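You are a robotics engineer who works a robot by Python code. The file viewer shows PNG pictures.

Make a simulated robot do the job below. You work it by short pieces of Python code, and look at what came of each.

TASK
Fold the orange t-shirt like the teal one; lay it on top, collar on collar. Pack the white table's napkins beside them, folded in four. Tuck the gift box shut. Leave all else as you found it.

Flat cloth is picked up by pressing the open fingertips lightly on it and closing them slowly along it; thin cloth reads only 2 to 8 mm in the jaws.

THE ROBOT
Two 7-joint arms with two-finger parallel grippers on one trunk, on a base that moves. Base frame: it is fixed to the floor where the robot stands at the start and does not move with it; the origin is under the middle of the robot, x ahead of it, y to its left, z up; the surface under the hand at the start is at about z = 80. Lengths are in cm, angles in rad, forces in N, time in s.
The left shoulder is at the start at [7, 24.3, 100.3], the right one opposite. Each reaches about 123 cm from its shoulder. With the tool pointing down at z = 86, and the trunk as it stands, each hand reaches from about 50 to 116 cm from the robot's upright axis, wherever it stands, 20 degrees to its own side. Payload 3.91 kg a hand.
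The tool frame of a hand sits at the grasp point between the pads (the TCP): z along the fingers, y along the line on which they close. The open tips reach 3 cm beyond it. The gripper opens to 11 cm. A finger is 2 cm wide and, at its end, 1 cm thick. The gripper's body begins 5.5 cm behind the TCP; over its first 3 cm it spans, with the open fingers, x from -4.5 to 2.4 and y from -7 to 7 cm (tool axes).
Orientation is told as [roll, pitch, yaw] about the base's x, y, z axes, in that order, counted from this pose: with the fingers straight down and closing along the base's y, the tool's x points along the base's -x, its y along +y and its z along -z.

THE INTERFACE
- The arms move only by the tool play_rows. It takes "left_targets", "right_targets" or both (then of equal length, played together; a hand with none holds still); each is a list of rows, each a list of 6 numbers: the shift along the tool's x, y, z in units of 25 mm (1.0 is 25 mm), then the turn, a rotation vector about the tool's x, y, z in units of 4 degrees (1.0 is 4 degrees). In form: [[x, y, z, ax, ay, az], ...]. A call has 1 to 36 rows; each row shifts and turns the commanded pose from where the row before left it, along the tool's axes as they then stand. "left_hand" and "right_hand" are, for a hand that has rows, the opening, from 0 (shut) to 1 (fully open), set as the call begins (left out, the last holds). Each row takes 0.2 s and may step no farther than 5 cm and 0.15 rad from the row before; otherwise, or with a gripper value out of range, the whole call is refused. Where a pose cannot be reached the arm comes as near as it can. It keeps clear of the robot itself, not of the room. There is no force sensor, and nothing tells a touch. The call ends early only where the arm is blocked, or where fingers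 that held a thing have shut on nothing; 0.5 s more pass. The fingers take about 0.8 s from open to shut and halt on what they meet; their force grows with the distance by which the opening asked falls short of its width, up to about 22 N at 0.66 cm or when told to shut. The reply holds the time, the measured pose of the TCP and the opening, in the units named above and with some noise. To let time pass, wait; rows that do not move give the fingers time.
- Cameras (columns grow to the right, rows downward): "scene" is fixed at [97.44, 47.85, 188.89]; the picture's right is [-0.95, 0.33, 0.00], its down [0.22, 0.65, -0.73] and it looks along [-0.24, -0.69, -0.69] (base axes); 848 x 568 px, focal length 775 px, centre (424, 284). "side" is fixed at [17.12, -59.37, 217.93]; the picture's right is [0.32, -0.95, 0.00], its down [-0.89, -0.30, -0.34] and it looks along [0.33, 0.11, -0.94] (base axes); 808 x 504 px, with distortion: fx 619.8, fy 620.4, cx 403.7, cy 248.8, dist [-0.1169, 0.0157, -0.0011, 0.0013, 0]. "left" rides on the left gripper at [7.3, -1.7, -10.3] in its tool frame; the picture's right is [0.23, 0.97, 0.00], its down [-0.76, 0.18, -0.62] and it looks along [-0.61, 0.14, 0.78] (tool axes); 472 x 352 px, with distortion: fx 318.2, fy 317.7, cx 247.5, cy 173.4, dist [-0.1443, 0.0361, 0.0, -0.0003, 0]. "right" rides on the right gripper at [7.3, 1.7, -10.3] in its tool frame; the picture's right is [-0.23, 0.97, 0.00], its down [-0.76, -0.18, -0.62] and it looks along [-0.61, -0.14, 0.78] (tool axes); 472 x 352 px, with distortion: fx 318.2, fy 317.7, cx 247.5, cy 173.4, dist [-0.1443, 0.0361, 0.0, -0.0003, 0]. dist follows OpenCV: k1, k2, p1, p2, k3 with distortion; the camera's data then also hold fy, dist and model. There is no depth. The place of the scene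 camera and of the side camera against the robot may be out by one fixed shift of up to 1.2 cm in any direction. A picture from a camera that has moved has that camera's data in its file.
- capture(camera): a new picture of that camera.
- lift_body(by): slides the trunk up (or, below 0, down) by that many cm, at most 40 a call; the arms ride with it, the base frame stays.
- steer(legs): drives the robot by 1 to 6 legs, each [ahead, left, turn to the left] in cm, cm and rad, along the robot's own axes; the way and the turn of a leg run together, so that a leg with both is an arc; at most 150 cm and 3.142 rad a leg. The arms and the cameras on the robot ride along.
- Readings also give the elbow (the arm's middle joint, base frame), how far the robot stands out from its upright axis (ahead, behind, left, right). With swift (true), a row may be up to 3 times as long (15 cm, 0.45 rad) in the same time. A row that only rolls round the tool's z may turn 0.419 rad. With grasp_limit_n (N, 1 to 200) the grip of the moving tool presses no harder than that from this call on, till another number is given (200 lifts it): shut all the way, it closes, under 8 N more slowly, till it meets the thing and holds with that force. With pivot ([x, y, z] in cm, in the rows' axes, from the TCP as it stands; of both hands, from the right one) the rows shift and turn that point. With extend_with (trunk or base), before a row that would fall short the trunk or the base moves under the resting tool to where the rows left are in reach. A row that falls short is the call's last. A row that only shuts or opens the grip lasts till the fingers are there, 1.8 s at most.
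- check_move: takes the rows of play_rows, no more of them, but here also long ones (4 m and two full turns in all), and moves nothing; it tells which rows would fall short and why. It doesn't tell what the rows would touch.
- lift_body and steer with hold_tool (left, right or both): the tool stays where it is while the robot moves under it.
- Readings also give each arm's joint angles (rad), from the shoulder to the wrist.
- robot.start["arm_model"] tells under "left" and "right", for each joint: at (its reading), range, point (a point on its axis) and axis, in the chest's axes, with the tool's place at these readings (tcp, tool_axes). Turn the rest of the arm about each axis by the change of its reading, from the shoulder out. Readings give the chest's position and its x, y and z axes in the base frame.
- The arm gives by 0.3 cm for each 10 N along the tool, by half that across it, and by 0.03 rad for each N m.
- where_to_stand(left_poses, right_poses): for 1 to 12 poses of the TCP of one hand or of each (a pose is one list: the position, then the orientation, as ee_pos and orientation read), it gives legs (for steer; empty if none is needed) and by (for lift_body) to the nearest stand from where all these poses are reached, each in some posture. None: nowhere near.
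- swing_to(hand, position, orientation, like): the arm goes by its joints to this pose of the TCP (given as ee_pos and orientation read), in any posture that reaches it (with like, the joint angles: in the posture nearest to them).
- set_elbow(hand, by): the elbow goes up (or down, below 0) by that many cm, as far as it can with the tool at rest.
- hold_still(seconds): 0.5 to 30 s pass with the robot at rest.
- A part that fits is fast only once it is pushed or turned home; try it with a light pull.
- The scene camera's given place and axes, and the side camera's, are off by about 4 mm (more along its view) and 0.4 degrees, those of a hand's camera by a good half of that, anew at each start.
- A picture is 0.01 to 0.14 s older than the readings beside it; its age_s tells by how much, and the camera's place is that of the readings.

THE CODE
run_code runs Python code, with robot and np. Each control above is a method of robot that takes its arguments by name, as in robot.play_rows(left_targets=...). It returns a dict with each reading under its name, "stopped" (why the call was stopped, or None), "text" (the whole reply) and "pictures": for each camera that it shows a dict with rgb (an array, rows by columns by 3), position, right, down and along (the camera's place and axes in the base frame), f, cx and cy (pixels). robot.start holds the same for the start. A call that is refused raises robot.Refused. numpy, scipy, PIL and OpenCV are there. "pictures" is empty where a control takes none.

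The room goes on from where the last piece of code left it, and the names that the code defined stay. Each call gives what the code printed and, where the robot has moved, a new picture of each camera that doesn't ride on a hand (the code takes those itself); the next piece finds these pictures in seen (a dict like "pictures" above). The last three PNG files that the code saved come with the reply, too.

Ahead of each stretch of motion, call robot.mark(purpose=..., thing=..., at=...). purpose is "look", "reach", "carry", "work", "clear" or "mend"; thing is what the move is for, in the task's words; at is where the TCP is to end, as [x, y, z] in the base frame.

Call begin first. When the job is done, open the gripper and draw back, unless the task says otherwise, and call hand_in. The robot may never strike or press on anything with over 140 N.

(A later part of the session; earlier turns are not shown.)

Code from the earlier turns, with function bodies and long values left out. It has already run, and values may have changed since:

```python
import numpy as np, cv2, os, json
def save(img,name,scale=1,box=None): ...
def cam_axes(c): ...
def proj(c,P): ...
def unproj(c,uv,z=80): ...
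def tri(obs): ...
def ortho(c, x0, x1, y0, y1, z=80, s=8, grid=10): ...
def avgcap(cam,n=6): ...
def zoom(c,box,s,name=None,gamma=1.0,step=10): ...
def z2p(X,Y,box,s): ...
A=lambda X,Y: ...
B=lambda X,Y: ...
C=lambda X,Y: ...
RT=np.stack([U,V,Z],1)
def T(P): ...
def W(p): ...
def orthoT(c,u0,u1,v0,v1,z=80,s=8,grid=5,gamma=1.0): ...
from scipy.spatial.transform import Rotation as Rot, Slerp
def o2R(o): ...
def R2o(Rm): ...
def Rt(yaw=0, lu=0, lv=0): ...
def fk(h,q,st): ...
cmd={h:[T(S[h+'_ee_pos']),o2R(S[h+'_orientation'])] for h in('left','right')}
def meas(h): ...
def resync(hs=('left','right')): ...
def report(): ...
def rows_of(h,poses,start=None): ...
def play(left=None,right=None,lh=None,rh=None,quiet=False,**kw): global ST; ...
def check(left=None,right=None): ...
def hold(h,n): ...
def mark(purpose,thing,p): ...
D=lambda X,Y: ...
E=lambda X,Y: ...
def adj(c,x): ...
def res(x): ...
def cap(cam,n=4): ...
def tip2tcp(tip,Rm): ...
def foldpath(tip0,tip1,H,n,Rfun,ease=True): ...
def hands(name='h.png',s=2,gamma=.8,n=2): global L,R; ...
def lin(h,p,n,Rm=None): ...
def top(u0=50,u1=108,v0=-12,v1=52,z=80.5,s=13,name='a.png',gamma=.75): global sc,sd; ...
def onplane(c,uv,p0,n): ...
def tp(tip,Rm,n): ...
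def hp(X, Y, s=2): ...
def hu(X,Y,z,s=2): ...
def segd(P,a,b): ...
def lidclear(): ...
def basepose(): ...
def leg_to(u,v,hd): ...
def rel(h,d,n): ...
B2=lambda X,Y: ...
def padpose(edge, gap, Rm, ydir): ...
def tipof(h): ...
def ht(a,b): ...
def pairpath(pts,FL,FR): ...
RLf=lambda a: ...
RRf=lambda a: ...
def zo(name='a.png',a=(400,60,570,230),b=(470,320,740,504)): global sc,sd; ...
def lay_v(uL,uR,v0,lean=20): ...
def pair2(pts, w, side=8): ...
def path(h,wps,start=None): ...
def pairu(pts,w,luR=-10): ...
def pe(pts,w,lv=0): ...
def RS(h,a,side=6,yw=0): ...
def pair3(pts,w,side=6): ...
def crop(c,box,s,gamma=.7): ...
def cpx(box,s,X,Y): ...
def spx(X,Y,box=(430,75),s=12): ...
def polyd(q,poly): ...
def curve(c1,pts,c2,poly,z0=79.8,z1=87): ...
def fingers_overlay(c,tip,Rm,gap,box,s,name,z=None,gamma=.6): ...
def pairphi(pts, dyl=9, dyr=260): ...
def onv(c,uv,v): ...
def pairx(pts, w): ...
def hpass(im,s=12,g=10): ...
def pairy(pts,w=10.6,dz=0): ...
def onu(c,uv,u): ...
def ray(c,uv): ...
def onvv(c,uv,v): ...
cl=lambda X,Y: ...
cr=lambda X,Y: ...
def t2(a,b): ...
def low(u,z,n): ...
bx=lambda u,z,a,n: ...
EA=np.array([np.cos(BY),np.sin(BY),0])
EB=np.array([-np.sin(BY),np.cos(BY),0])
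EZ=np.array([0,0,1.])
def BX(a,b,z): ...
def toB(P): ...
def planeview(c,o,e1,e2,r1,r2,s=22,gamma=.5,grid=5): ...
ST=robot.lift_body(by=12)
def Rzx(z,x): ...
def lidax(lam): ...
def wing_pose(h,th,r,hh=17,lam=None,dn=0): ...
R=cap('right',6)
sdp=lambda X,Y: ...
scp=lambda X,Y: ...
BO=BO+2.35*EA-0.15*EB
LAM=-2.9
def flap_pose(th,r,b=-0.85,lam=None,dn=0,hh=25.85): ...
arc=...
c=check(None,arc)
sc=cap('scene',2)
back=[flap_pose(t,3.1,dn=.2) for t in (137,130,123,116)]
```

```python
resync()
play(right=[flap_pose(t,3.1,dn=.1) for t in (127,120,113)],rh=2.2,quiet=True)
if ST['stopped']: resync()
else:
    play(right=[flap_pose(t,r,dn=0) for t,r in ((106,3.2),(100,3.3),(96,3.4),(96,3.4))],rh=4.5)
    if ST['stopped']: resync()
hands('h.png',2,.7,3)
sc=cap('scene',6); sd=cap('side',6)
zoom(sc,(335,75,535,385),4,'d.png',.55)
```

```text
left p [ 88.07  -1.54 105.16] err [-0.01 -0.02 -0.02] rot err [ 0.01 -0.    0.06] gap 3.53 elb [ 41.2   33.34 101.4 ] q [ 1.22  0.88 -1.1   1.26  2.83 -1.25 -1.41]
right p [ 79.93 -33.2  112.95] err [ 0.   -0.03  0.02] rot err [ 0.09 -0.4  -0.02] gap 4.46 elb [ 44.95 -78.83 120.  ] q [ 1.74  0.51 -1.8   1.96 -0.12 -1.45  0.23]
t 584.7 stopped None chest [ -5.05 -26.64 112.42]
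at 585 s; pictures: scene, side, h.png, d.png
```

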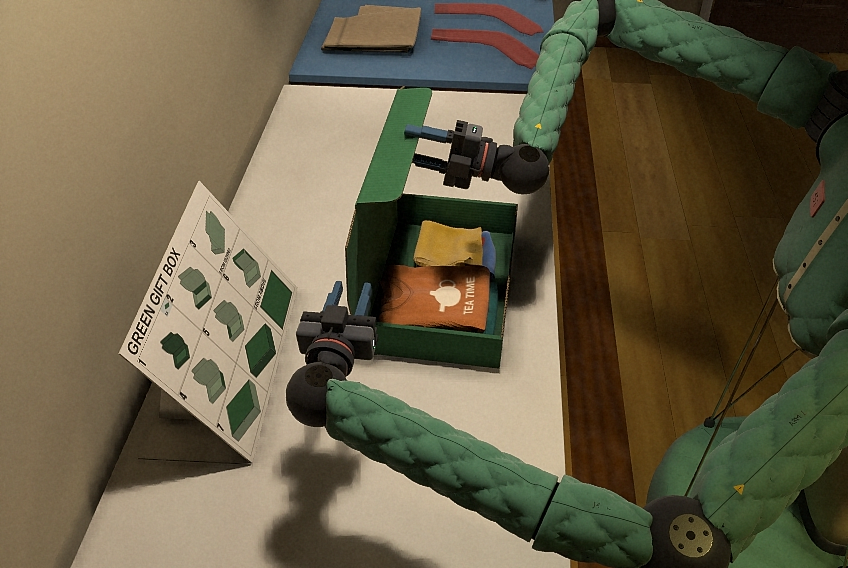

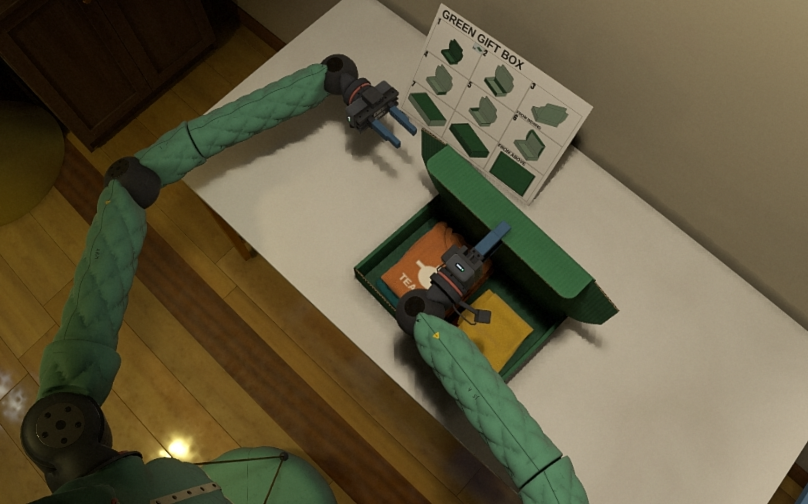

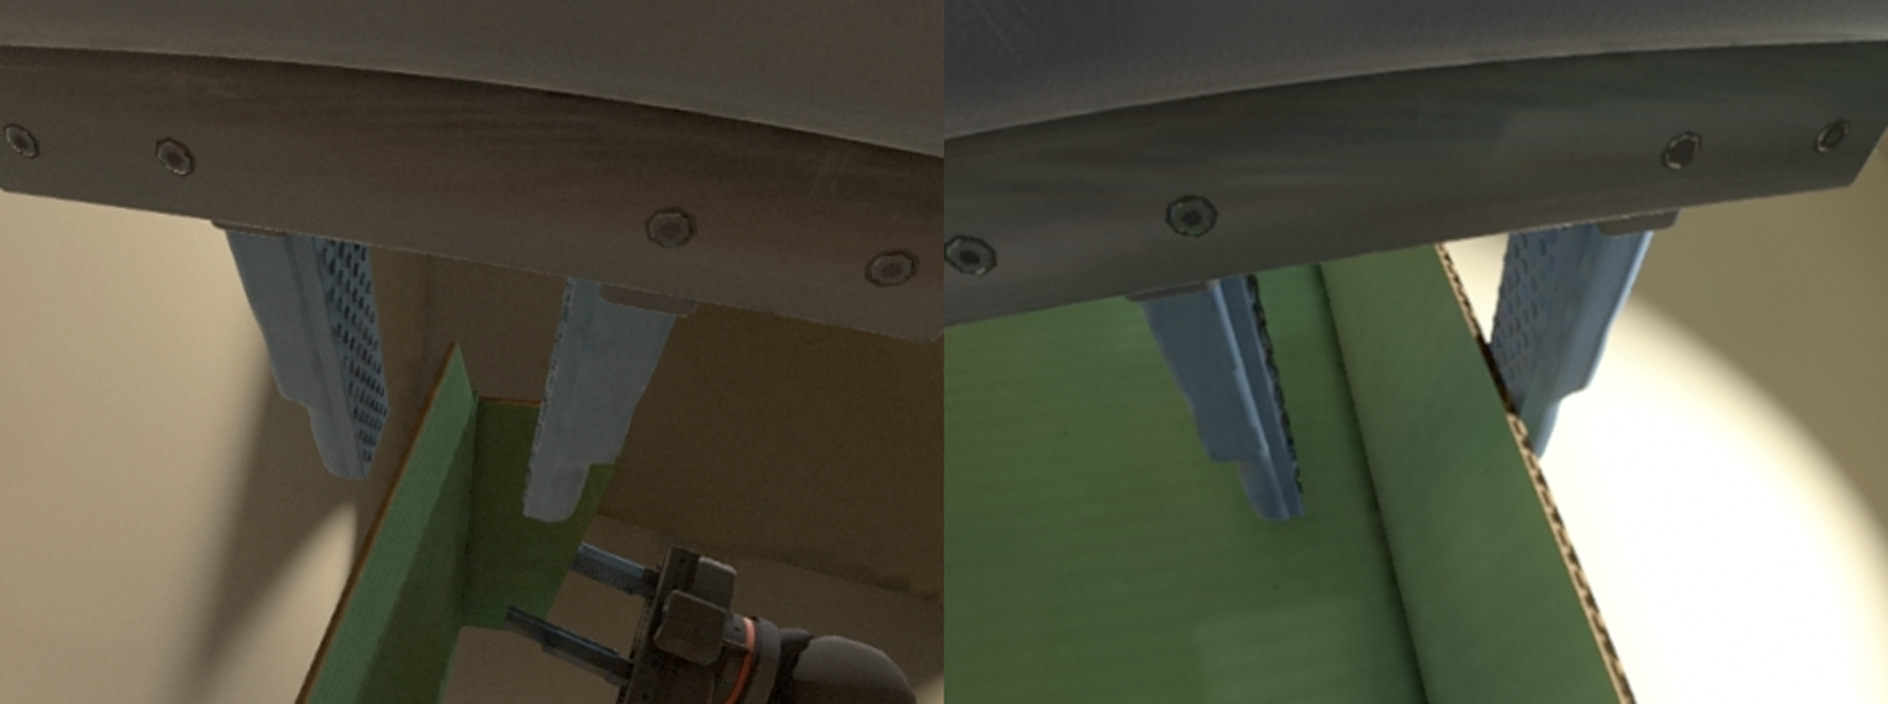

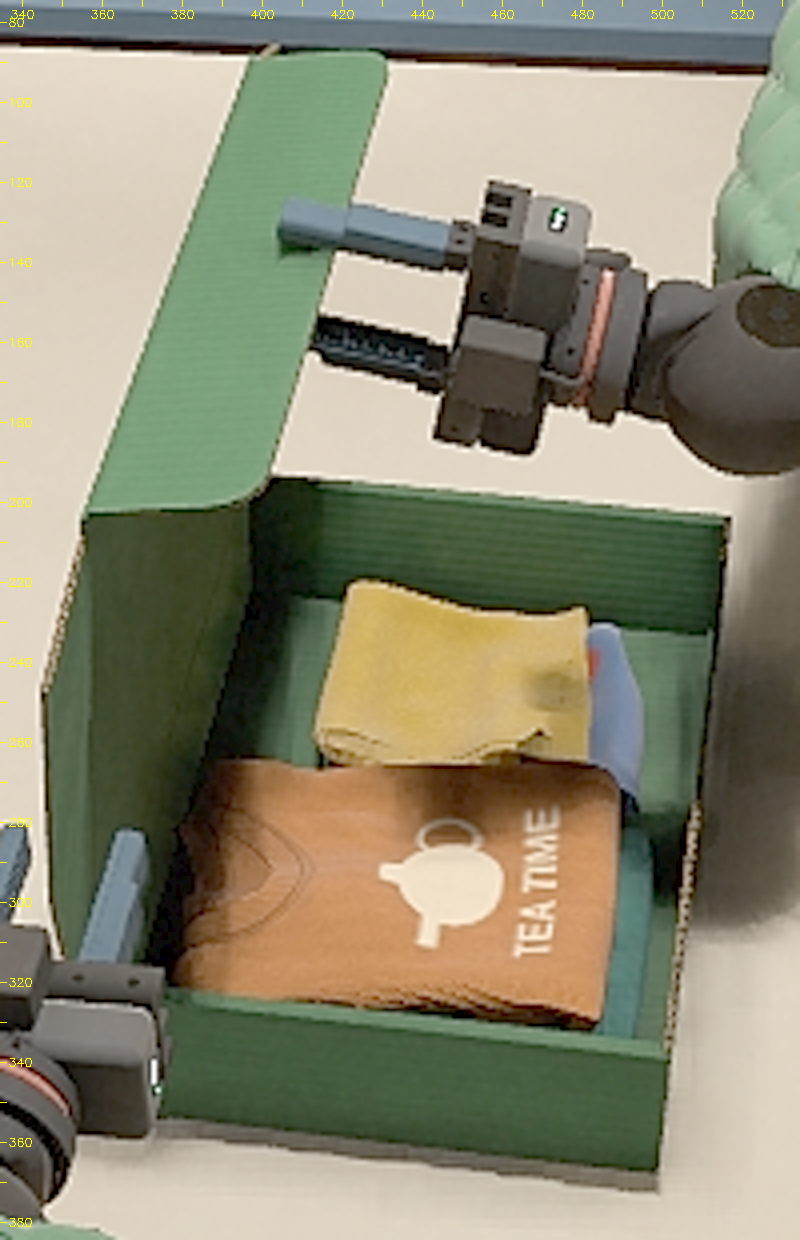

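```python
def line_ab(obs):
    # obs: list of (cam,[uv,uv]) of a line parallel to EB -> (a,z) in box frame
    A=[];bb=[]
    for c,uvs in obs:
        o=toB(T(c['position']))
        for uv in uvs:
            d=(ray(c,uv)@RT)@np.array([EA,EB,EZ]).T; n=np.array([d[2],-d[0]]); n/=np.linalg.norm(n)
            A.append(n); bb.append(n@o[[0,2]])
    A=np.array(A);bb=np.array(bb); x=np.linalg.lstsq(A,bb,rcond=None)[0]; return x,np.round(A@x-bb,2)
scq=lambda X,Y:(335+X/4-.5,75+Y/4-.5)
tipe=line_ab([(R,[hp(1442,250)[1],hp(1530,450)[1],hp(1627,695)[1]]),(sc,[scq(383,100),scq(330,280),scq(273,470)])])
hing=line_ab([(R,[hp(1322,270)[1],hp(1378,500)[1],hp(1425,695)[1]]),(sc,[scq(247,65),scq(170,280),scq(88,510)])])
print(tipe,hing)
d=tipe[0]-hing[0]; print('len',np.linalg.norm(d),'abs angle',np.degrees(np.arctan2(-d[0],d[1])))
p,Rm=meas('right'); q=BX(tipe[0][0],-0.85,tipe[0][1])-p; print('tip in tool',q@Rm)
print('FL',toB(onplane(sc,scq(668,1050),BX(0,0,.3),EZ)),'FR',toB(onplane(sc,scq(728,520),BX(0,0,.3),EZ)))
```

```text
(array([-7.64, 27.14]), array([-0.03,  0.04, -0.  ,  0.  , -0.01,  0.01])) (array([-0.41, 25.86]), array([ 0.01,  0.02, -0.03,  0.07,  0.  , -0.07]))
len 7.345700582568779 abs angle 79.90143850514562
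tip in tool [-0.03 -2.27  0.35]
FL [-25.45  19.79   0.3 ] FR [-25.4  -19.06   0.3 ]
at 585 s; pictures: none, as the robot has not moved
```

```python
BO=BO+0.85*EA+0.2*EB; LAM=-2.8
def wing2(h,th,back=0,lam=None,beta=45,w0=3.6,h0=19.2,dn=0,da=0):
    lam=LAM if lam is None else lam
    s=1 if h=='left' else -1
    up,nr=lidax(lam); t=np.radians(th); w=np.cos(t)*s*EB-np.sin(t)*nr; wn=np.sin(t)*s*EB+np.cos(t)*nr
    b=np.radians(beta); e=np.cos(b)*w+np.sin(b)*up; x=np.cos(b)*up-np.sin(b)*w
    tip=BO+da*EA+0.2*EZ+(h0-.2)*up+s*18.7*EB+w0*w+back*e+dn*wn
    Rm=Rzx(-e,x); return tip2tcp(tip,Rm),Rm
def seq(h): return [wing2(h,0,7),wing2(h,0,0)]+[wing2(h,t) for t in(25,50,75,97)]+[wing2(h,97,lam=l) for l in(-20,-38,-56)]
def rollz(pose,ang): return pose[0],pose[1]@Rot.from_euler('z',ang,degrees=True).as_matrix()
pR0=flap_pose(96,9)
for sg in(1,-1):
    tgt=wing2('right',0,7)
    via=[pR0,(tip2tcp(BX(-12,-18,27),Rzx(EA-EZ*.5,EZ if sg>0 else -EZ)),Rzx(EA-EZ*.5,EZ if sg>0 else -EZ))]
    Rv=Rzx(EB*.4+EA*.5-EZ*.7,(EA+EB*.5) if sg>0 else (-EA+EB*.5)); via.append((tip2tcp(BX(-7,-27,26),Rv),Rv))
    print('right',sg,check(None,via+seq('right')))
for sg in(1,-1):
    a=wing2('left',0,7); mid=rollz(wing2('left',0,9,beta=22),90*sg)
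    print('left',sg,check([mid]+seq('left'),[pR0,(tip2tcp(BX(-14,-25,27),pR0[1]),pR0[1])]))
```

```text
right 1 right hand would fall short: row 4, 5, 6, 7 (row 4: joint 7 at its end (1 is at the shoulder); short by 6.3 cm and 0.925 rad; another posture of the arm reaches the last pose; with extend_with the robot looks for a place from which the rows are in reach)
right -1 right hand would fall short: row 10, 11, 12 (row 10: the arm would meet the robot's body; short by 6.6 cm and 0.314 rad; another posture of the arm reaches the last pose; with extend_with the robot looks for a place from which the rows are in reach)
left 1 left hand would fall short: row 8, 9, 10 (row 8: the arm would meet the robot's body; short by 6.1 cm and 0.297 rad; another posture of the arm reaches the last pose; with extend_with the robot looks for a place from which the rows are in reach)
left -1 left hand would fall short: row 2, 3, 4, 5, 6 (row 2: joint 6, 7 at its end (1 is at the shoulder); short by 3.5 cm and 1.187 rad; another posture of the arm reaches the last pose; with extend_with the robot looks for a place from which the rows are in reach)
at 585 s; pictures: scene, side
```

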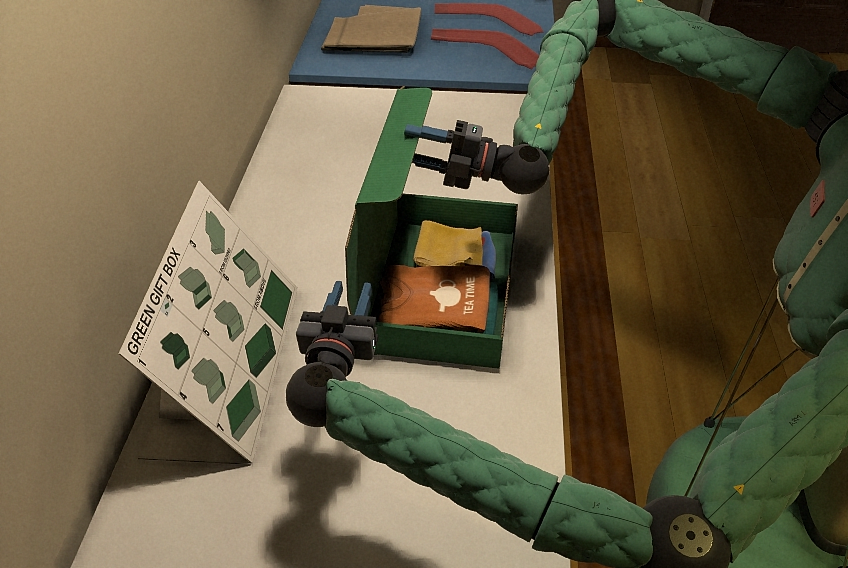

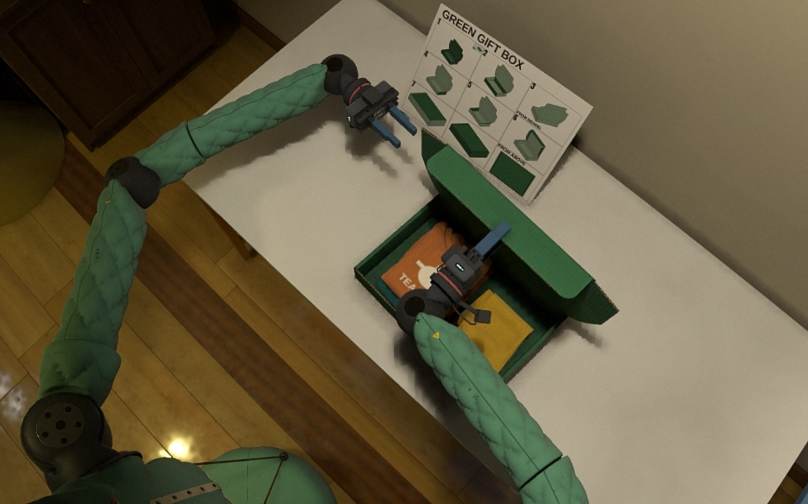

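```python
def wing2(h,th,back=0,lam=None,beta=45,w0=4.2,h0=20.0,dn=0,da=0):
    lam=LAM if lam is None else lam
    s=1 if h=='left' else -1
    up,nr=lidax(lam); t=np.radians(th); w=np.cos(t)*s*EB-np.sin(t)*nr; wn=np.sin(t)*s*EB+np.cos(t)*nr
    b=np.radians(beta); e=np.cos(b)*w+np.sin(b)*up; x=-np.cos(b)*up+np.sin(b)*w
    tip=BO+da*EA+0.2*EZ+(h0-.2)*up+s*18.7*EB+w0*w+back*e+dn*wn
    Rm=Rzx(-e,x); return tip2tcp(tip,Rm),Rm
def seq(h): return [wing2(h,0,0)]+[wing2(h,t) for t in(25,50,75,97)]+[wing2(h,97,lam=l,da=d) for l,d in((-20,0),(-38,-2),(-57,-3.8))]
tg=wing2('right',0,6); R1=flap_pose(96,9)[1]
sl=Slerp([0,1],Rot.from_matrix([R1,tg[1]]))
Rp=path('right',[flap_pose(94,9.5,dn=.5)+(3,),tp(BX(-13,-17,27),sl(.4).as_matrix(),6),tp(BX(-7,-28,26),sl(.8).as_matrix(),6),tg+(4,)])
Lp=hold('left',6)+path('left',[wing2('left',0,6)+(8,)])
print(check(Lp,Rp))
print(check([Lp[-1]]*4+seq('left'),[Rp[2],Rp[8],Rp[14],Rp[-1]]+seq('right')))
print([np.round(toB(p+3*Rm[:,2]),1) for p,Rm in Lp[6:]])
```

```text
every row is in reach
every row is in reach
[array([-2.5, 27.9, 17.6]), array([-2.3, 27.8, 18.5]), array([-2.1, 27.6, 19.5]), array([-1.9, 27.4, 20.6]), array([-1.7, 27.3, 21.7]), array([-1.5, 27.2, 22.7]), array([-1.3, 27.1, 23.6]), array([-1.2, 27.1, 24.2])]
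at 585 s; pictures: scene, side
```

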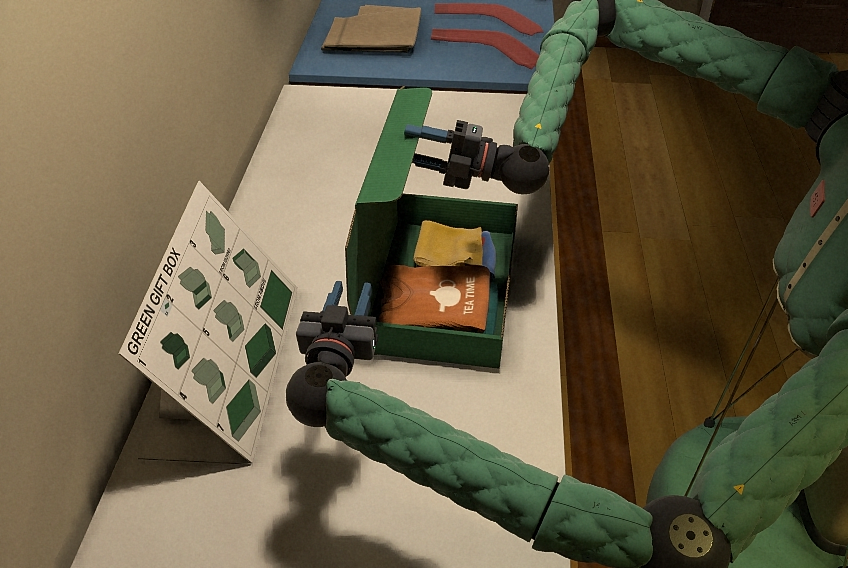

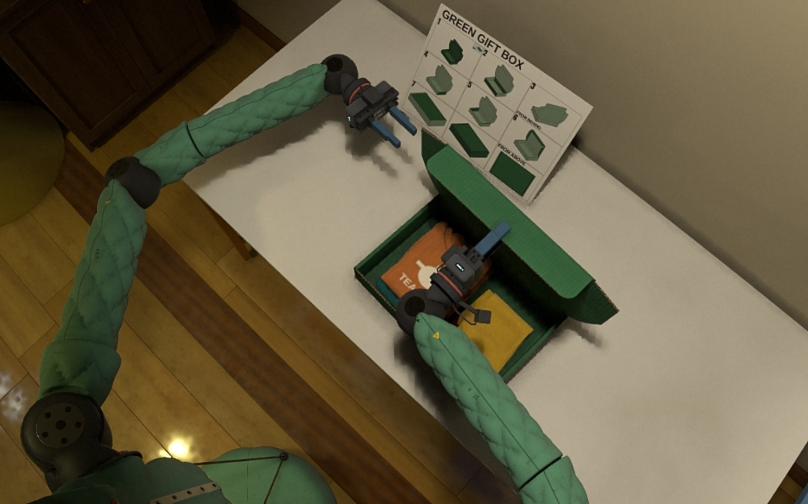

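```python
mark('reach','gift box',wing2('right',0,0)[0])
play(Lp,Rp,lh=4,rh=4.5)
hands('h.png',2,.7,4)
sc=cap('scene',6); sd=cap('side',6)
zoom(sc,(300,40,540,385),3,'d.png',.55); zoom(sd,(340,100,660,420),3,'c.png',.55)
```

```text
left p [ 89.26  -3.53 114.47] err [-0.02 -0.08  0.04] rot err [-0.14  0.14 -0.12] gap 4.03 elb [ 45.06  30.57 114.  ] q [ 1.58  0.82 -1.25  1.27  2.15 -1.46 -1.07]
right p [ 85.15 -61.94 114.44] err [ 0.05 -0.12  0.01] rot err [ 0.15 -0.41 -0.18] gap 4.46 elb [ 35.23 -90.93 120.2 ] q [ 1.76  0.8  -1.57  1.27  2.34 -1.33 -1.15]
t 589.9 stopped None chest [ -5.03 -26.89 112.53]
at 590 s; pictures: scene, side, h.png, d.png, c.png
```

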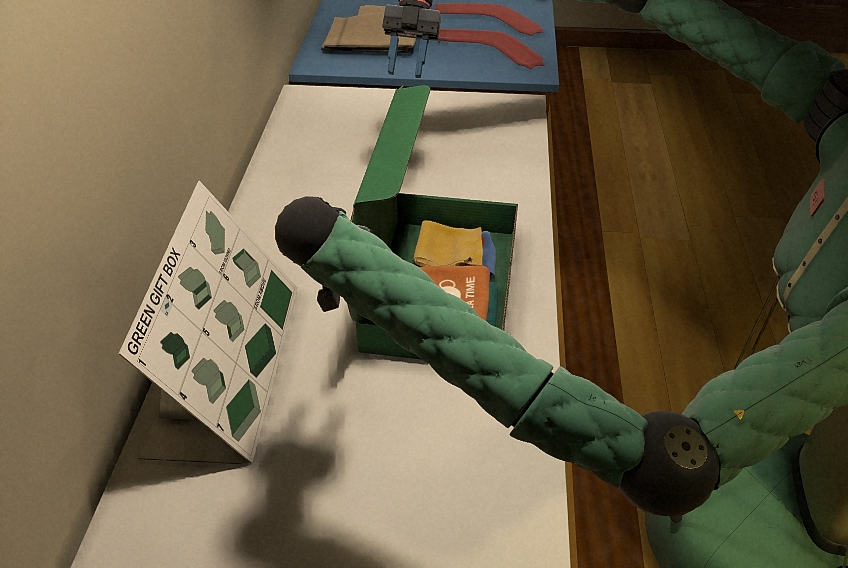

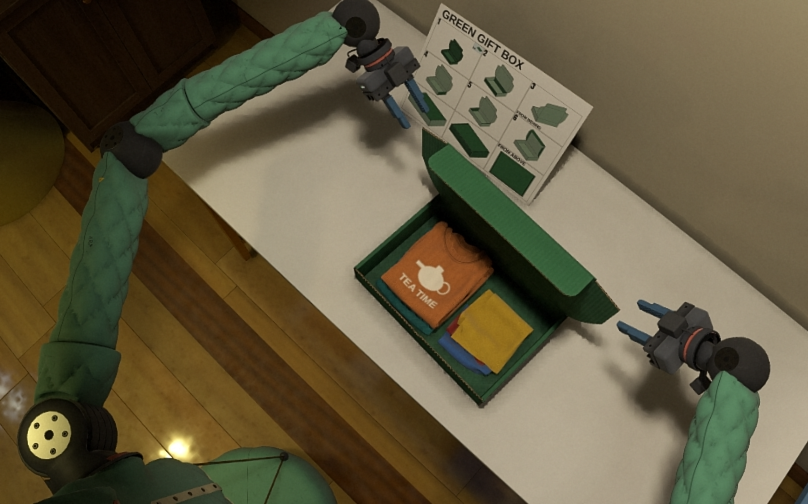

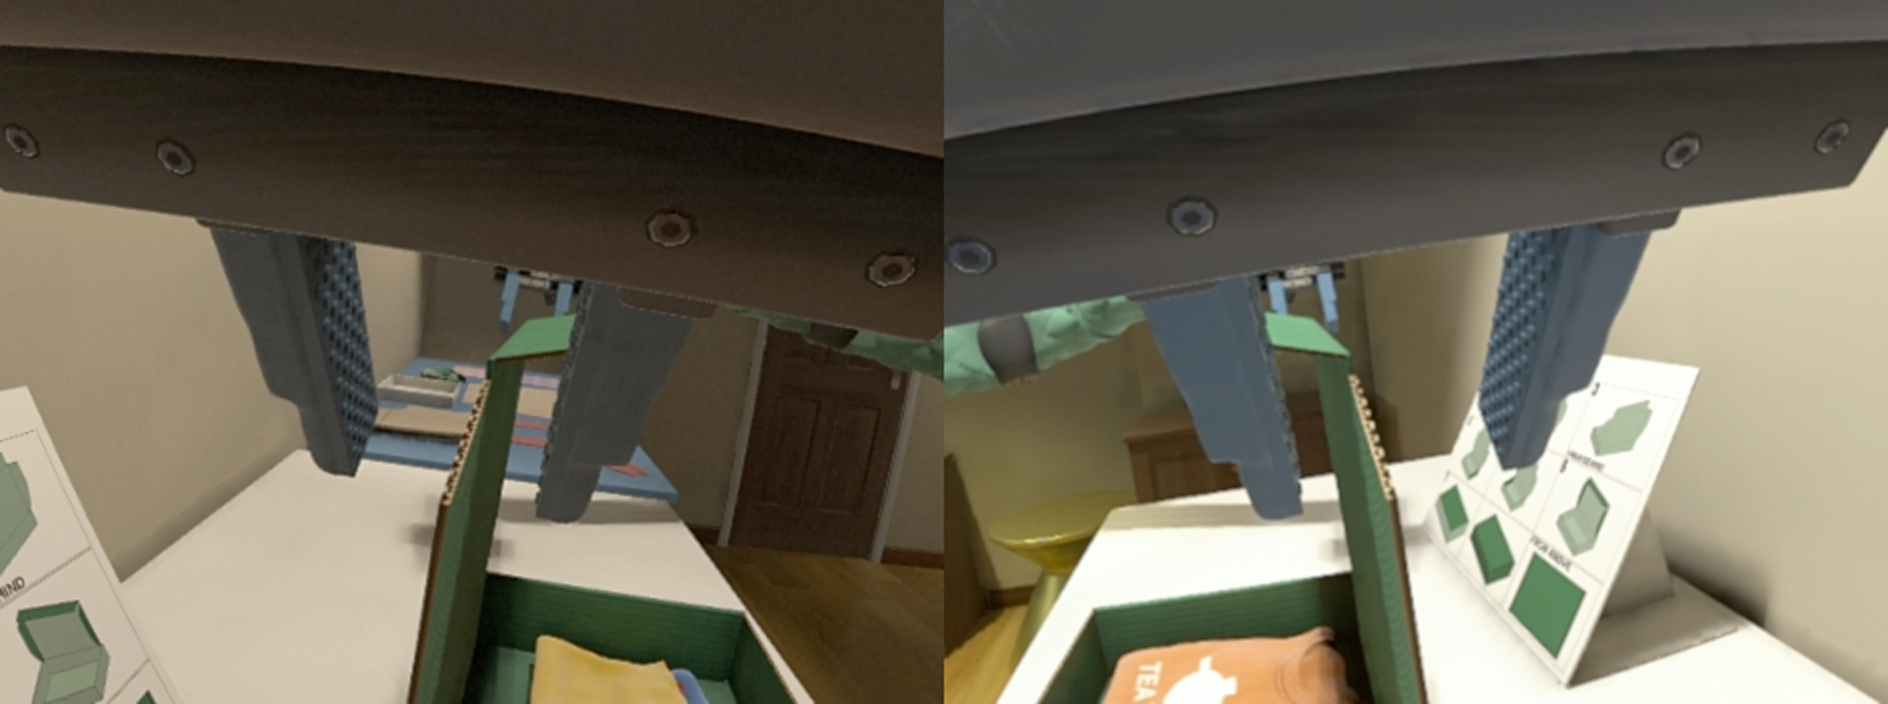

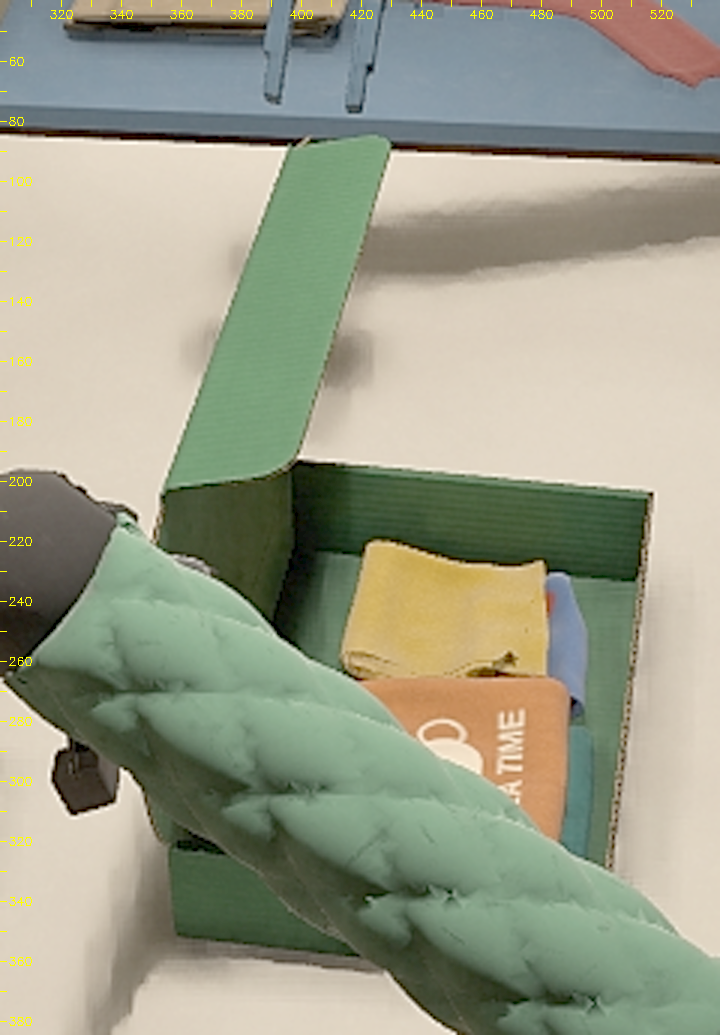

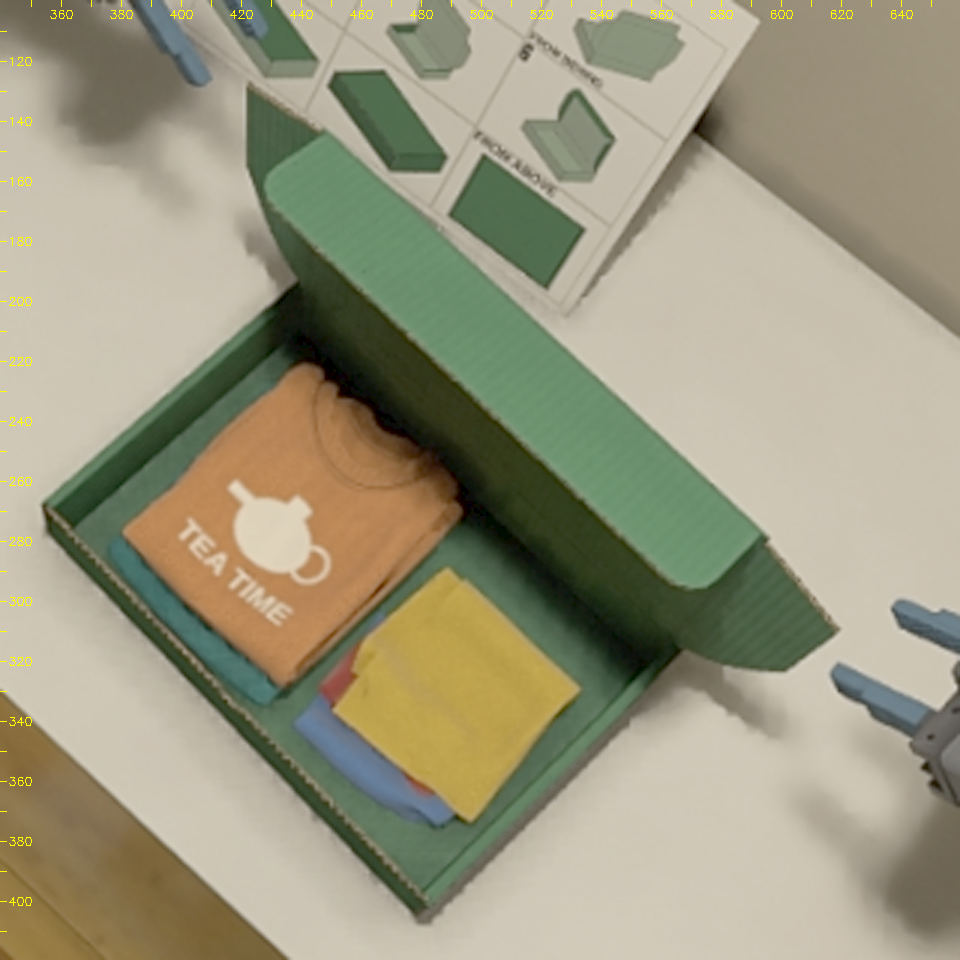

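```python
s3=lambda X,Y:(340+X/3-.5,100+Y/3-.5); c3=lambda X,Y:(300+X/3-.5,40+Y/3-.5)
for k,o in [('wingL',[(sd,s3(247,82)),hp(445,503)]),('wingR',[(sd,s3(840,630)),hp(1391,497)])]:
    P,r=tri(o); print(k,toB(T(P)),r)
print('tip edge',line_ab([(sd,[s3(285,220),s3(650,565)]),(sc,[c3(385,165),c3(305,440)])]))
print('hinge',line_ab([(sd,[s3(328,132),s3(765,537)]),(sc,[c3(287,150),c3(165,488)])]))
for k,p in [('FL',(43,506)),('FR',(424,912)),('BR',(682,648))]: print(k,toB(onplane(sd,s3(*p),BX(0,0,.1),EZ)))
save(planeview(sd,BO,EB,EA,(24,-24),(3,-30),28,.5),'e.png')
```

```text
wingL [-0.89 25.64 22.63] [0.17 0.17]
wingR [ -0.88 -25.61  22.72] [0.08 0.08]
tip edge (array([-7.99, 27.63]), array([ 0.04, -0.04,  0.09, -0.09]))
hinge (array([-0.82, 25.43]), array([ 0.08, -0.09,  0.06, -0.06]))
FL [-26.45  19.61   0.1 ]
FR [-27.06 -20.07   0.1 ]
BR [ -0.31 -19.9    0.1 ]
at 590 s; pictures: e.png
```

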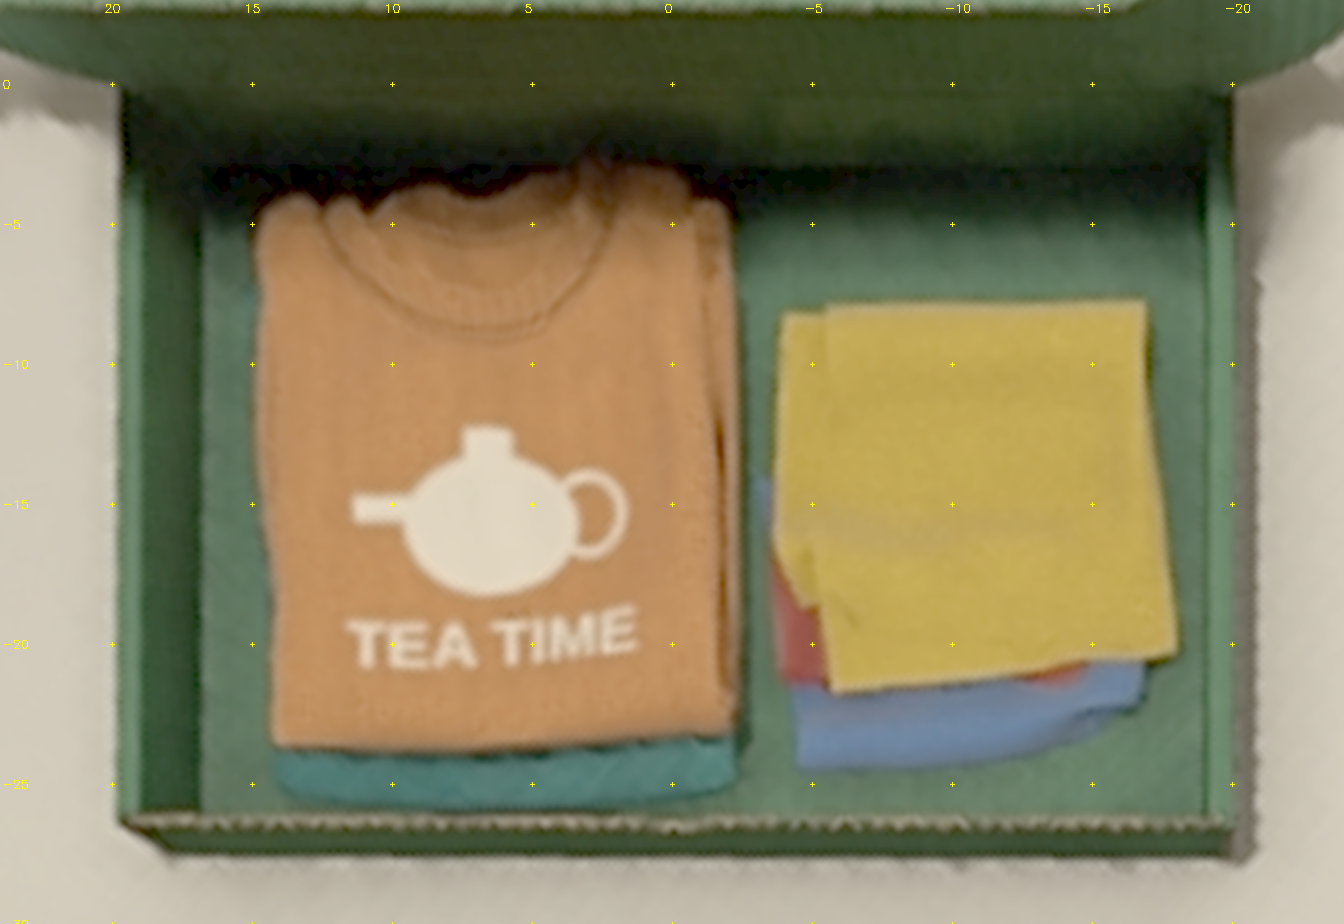

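```python
BO=BO-0.15*EA-0.1*EB; LAM=-1.85
def run(Lp,Rp,tries=4,**kw):
    # play; after a false 'left the tool' stop go on from the nearest row
    for k in range(tries):
        r=play(Lp,Rp,quiet=True,**kw); kw={a:b for a,b in kw.items() if a not in('lh','rh')}
        if not r['stopped']: break
        resync()
        if 'left the tool' not in r['stopped']: break
        P=Lp or Rp; h='left' if Lp else 'right'
        d=[np.linalg.norm(p-cmd[h][0])+10*np.linalg.norm(Rot.from_matrix(Rm.T@cmd[h][1]).as_rotvec()) for p,Rm in P]; i=int(np.argmin(d))+1
        if i>=len(P): break
        Lp=Lp[i:] if Lp else None; Rp=Rp[i:] if Rp else None
    report()
Lp=path('left',[wing2('left',0,0)+(4,)]);Rp=path('right',[wing2('right',0,0)+(4,)])
play(Lp,Rp,quiet=True)
play(hold('left',3),hold('right',3),lh=0.1,rh=0.1)
mark('work','gift box',wing2('right',96)[0])
ths=np.linspace(0,96,15)[1:]
Lp=[wing2('left',t) for t in ths];Rp=[wing2('right',t) for t in ths]
c=check(Lp,Rp);print(c)
if 'every row' in c and not ST['stopped']:
    run(Lp,Rp,tries=1)
hands('h.png',2,.7,3)
sc=cap('scene',4); sd=cap('side',4)
zoom(sc,(300,40,540,385),3,'d.png',.55); zoom(sd,(340,100,660,420),3,'c.png',.55)
```

```text
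left p [ 89.4   -7.86 110.23] err [ 0.01 -0.05  0.02] rot err [ 0.39 -0.02 -0.17] gap 0.26 elb [ 46.16  29.09 112.3 ] q [ 1.53  0.79 -1.26  1.31  2.12 -1.4  -1.05]
right p [ 85.9  -57.78 110.2 ] err [ 0.08 -0.05 -0.01] rot err [-0.   -0.26 -0.01] gap 0.26 elb [ 36.91 -89.53 118.9 ] q [ 1.72  0.76 -1.59  1.3   2.33 -1.26 -1.13]
t 592.9 stopped None chest [ -4.98 -26.89 112.61]
every row is in reach
left p [ 82.59 -14.3  110.06] err [-0.04  0.02  0.05] rot err [ 0.01 -0.37  0.01] gap 0.26 elb [ 45.21  29.98 118.5 ] q [ 1.71  0.81 -1.54  1.9   0.93 -1.38  1.26]
right p [ 80.14 -50.41 110.05] err [ 0.1  -0.1   0.04] rot err [-0.09 -0.54  0.1 ] gap 0.26 elb [ 34.54 -86.42 133.7 ] q [ 2.11  0.69 -2.05  1.88  1.07 -1.1   1.46]
t 596.2 stopped None chest [ -5.09 -26.86 112.6 ]
at 596 s; pictures: scene, side, h.png, d.png, c.png
```

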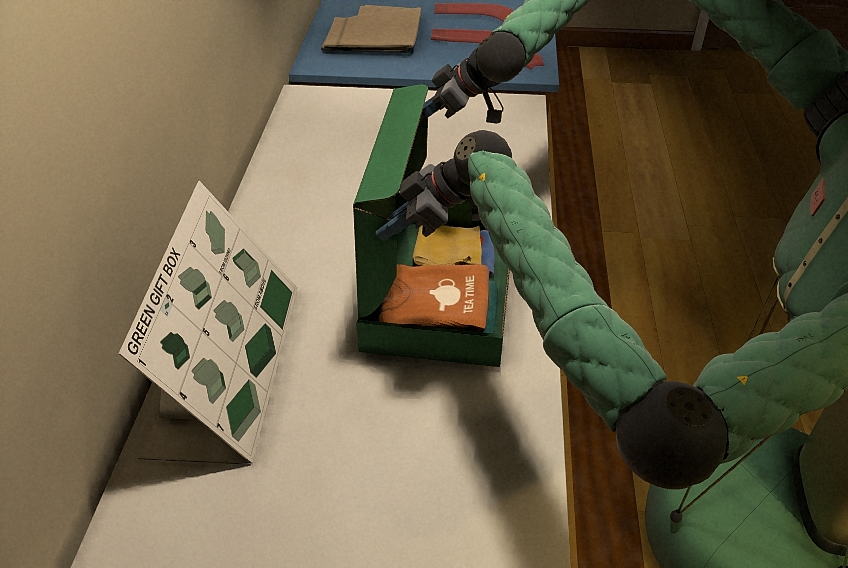

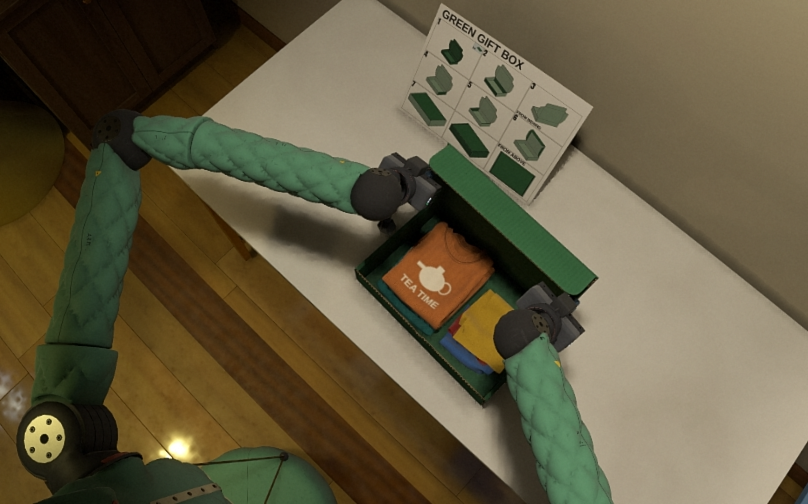

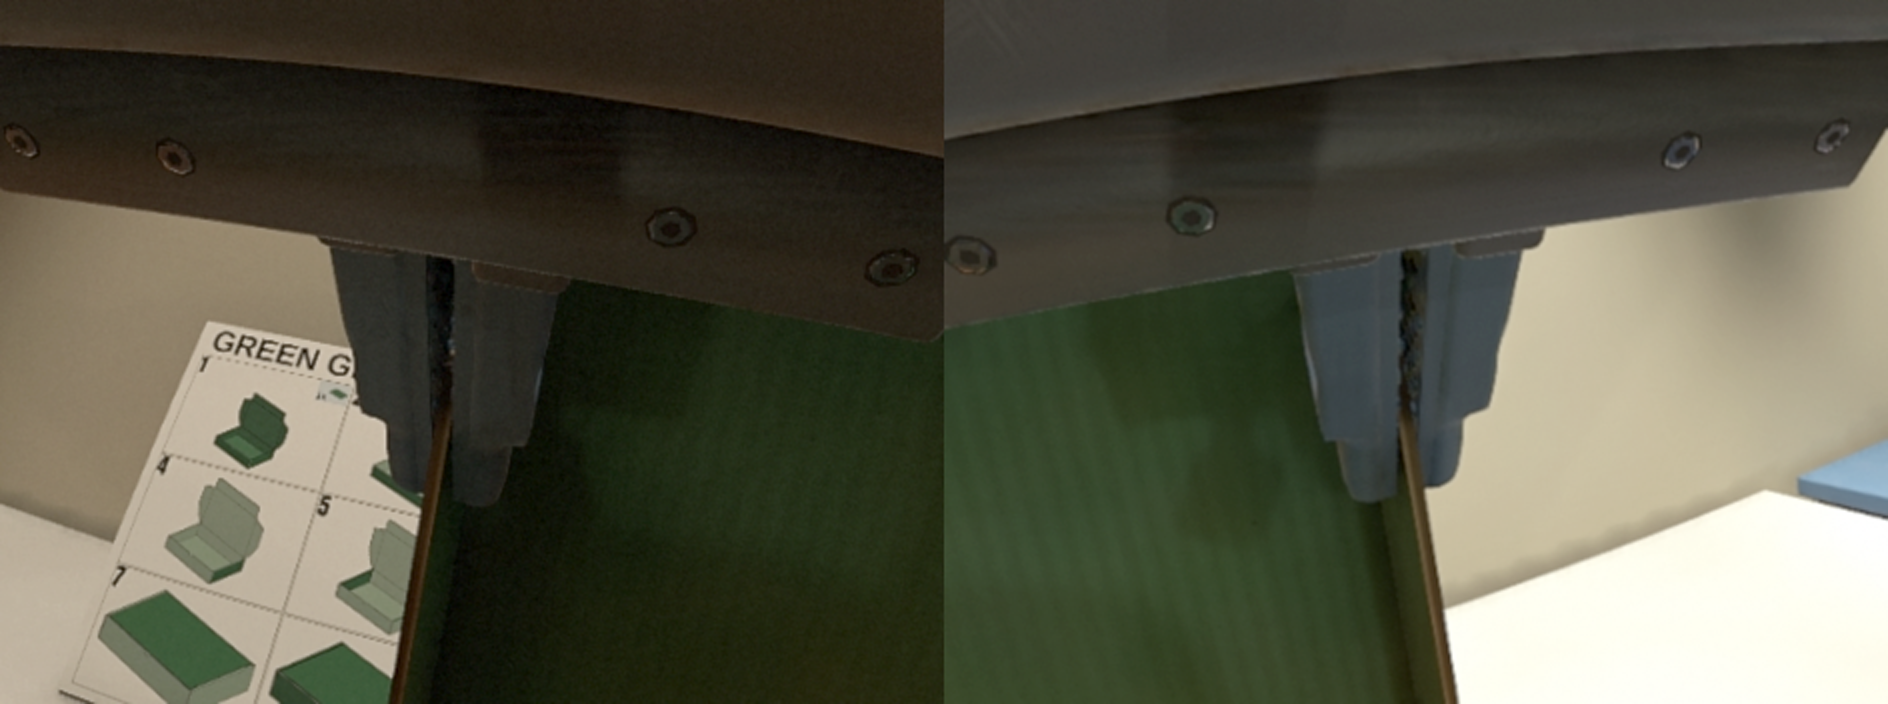

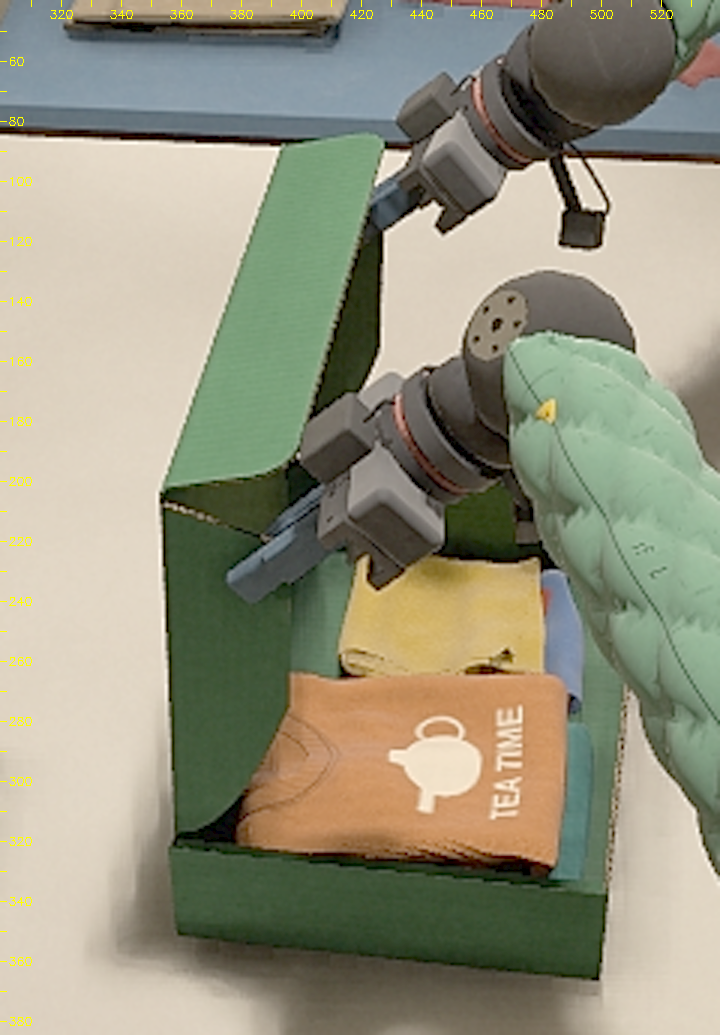

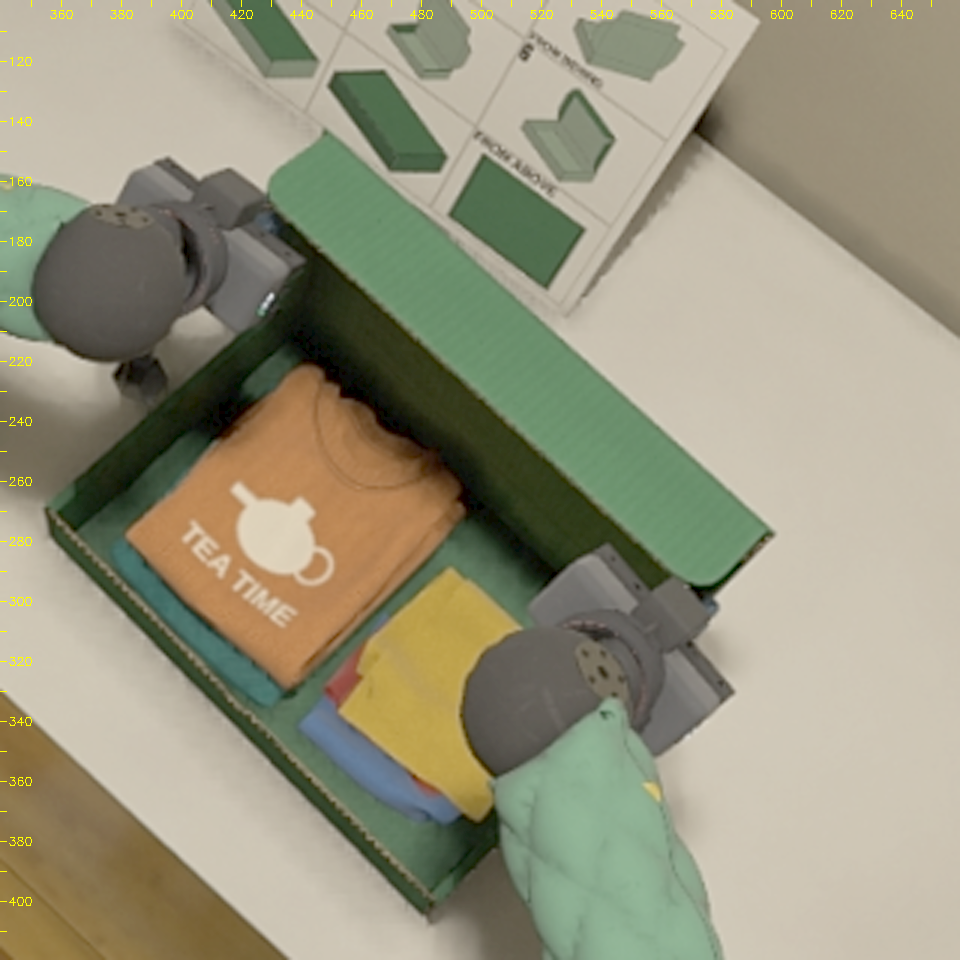

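```python
def lidseq(h,l0,l1,n,th=96):
    out=[]
    for l in np.linspace(l0,l1,n+1)[1:]:
        f=np.clip((-l-8)/32,0,1); out.append(wing2(h,th,lam=l,da=-3.8*f*f*(3-2*f)))
    return out
Lp=lidseq('left',LAM,-41,9);Rp=lidseq('right',LAM,-41,9)
c=check(Lp,Rp);print(c)
mark('work','gift box',wing2('right',96,lam=-57,da=-3.8)[0])
if 'every row' in c: run(Lp,Rp,tries=1)
hands('h.png',2,.6,3)
sc=cap('scene',4); sd=cap('side',4)
zoom(sc,(340,90,580,385),3,'d.png',.5); zoom(sd,(320,150,640,450),3,'c.png',.55)
```

```text
every row is in reach
left p [ 66.7  -13.17 100.82] err [-0.03  0.02  0.1 ] rot err [ 0.3   0.12 -0.49] gap 0.26 elb [ 39.85  36.13 108.9 ] q [ 1.48  0.96 -1.71  2.37 -0.13 -1.49  1.74]
right p [ 64.22 -49.27 100.71] err [ 0.07 -0.1  -0.01] rot err [-0.06 -0.3   0.11] gap 0.26 elb [ 34.53 -90.59 123.9 ] q [ 1.91  0.78 -2.19  2.35 -0.04 -1.55  2.08]
t 598.6 stopped None chest [ -5.31 -26.85 112.47]
at 599 s; pictures: scene, side, h.png, d.png, c.png
```

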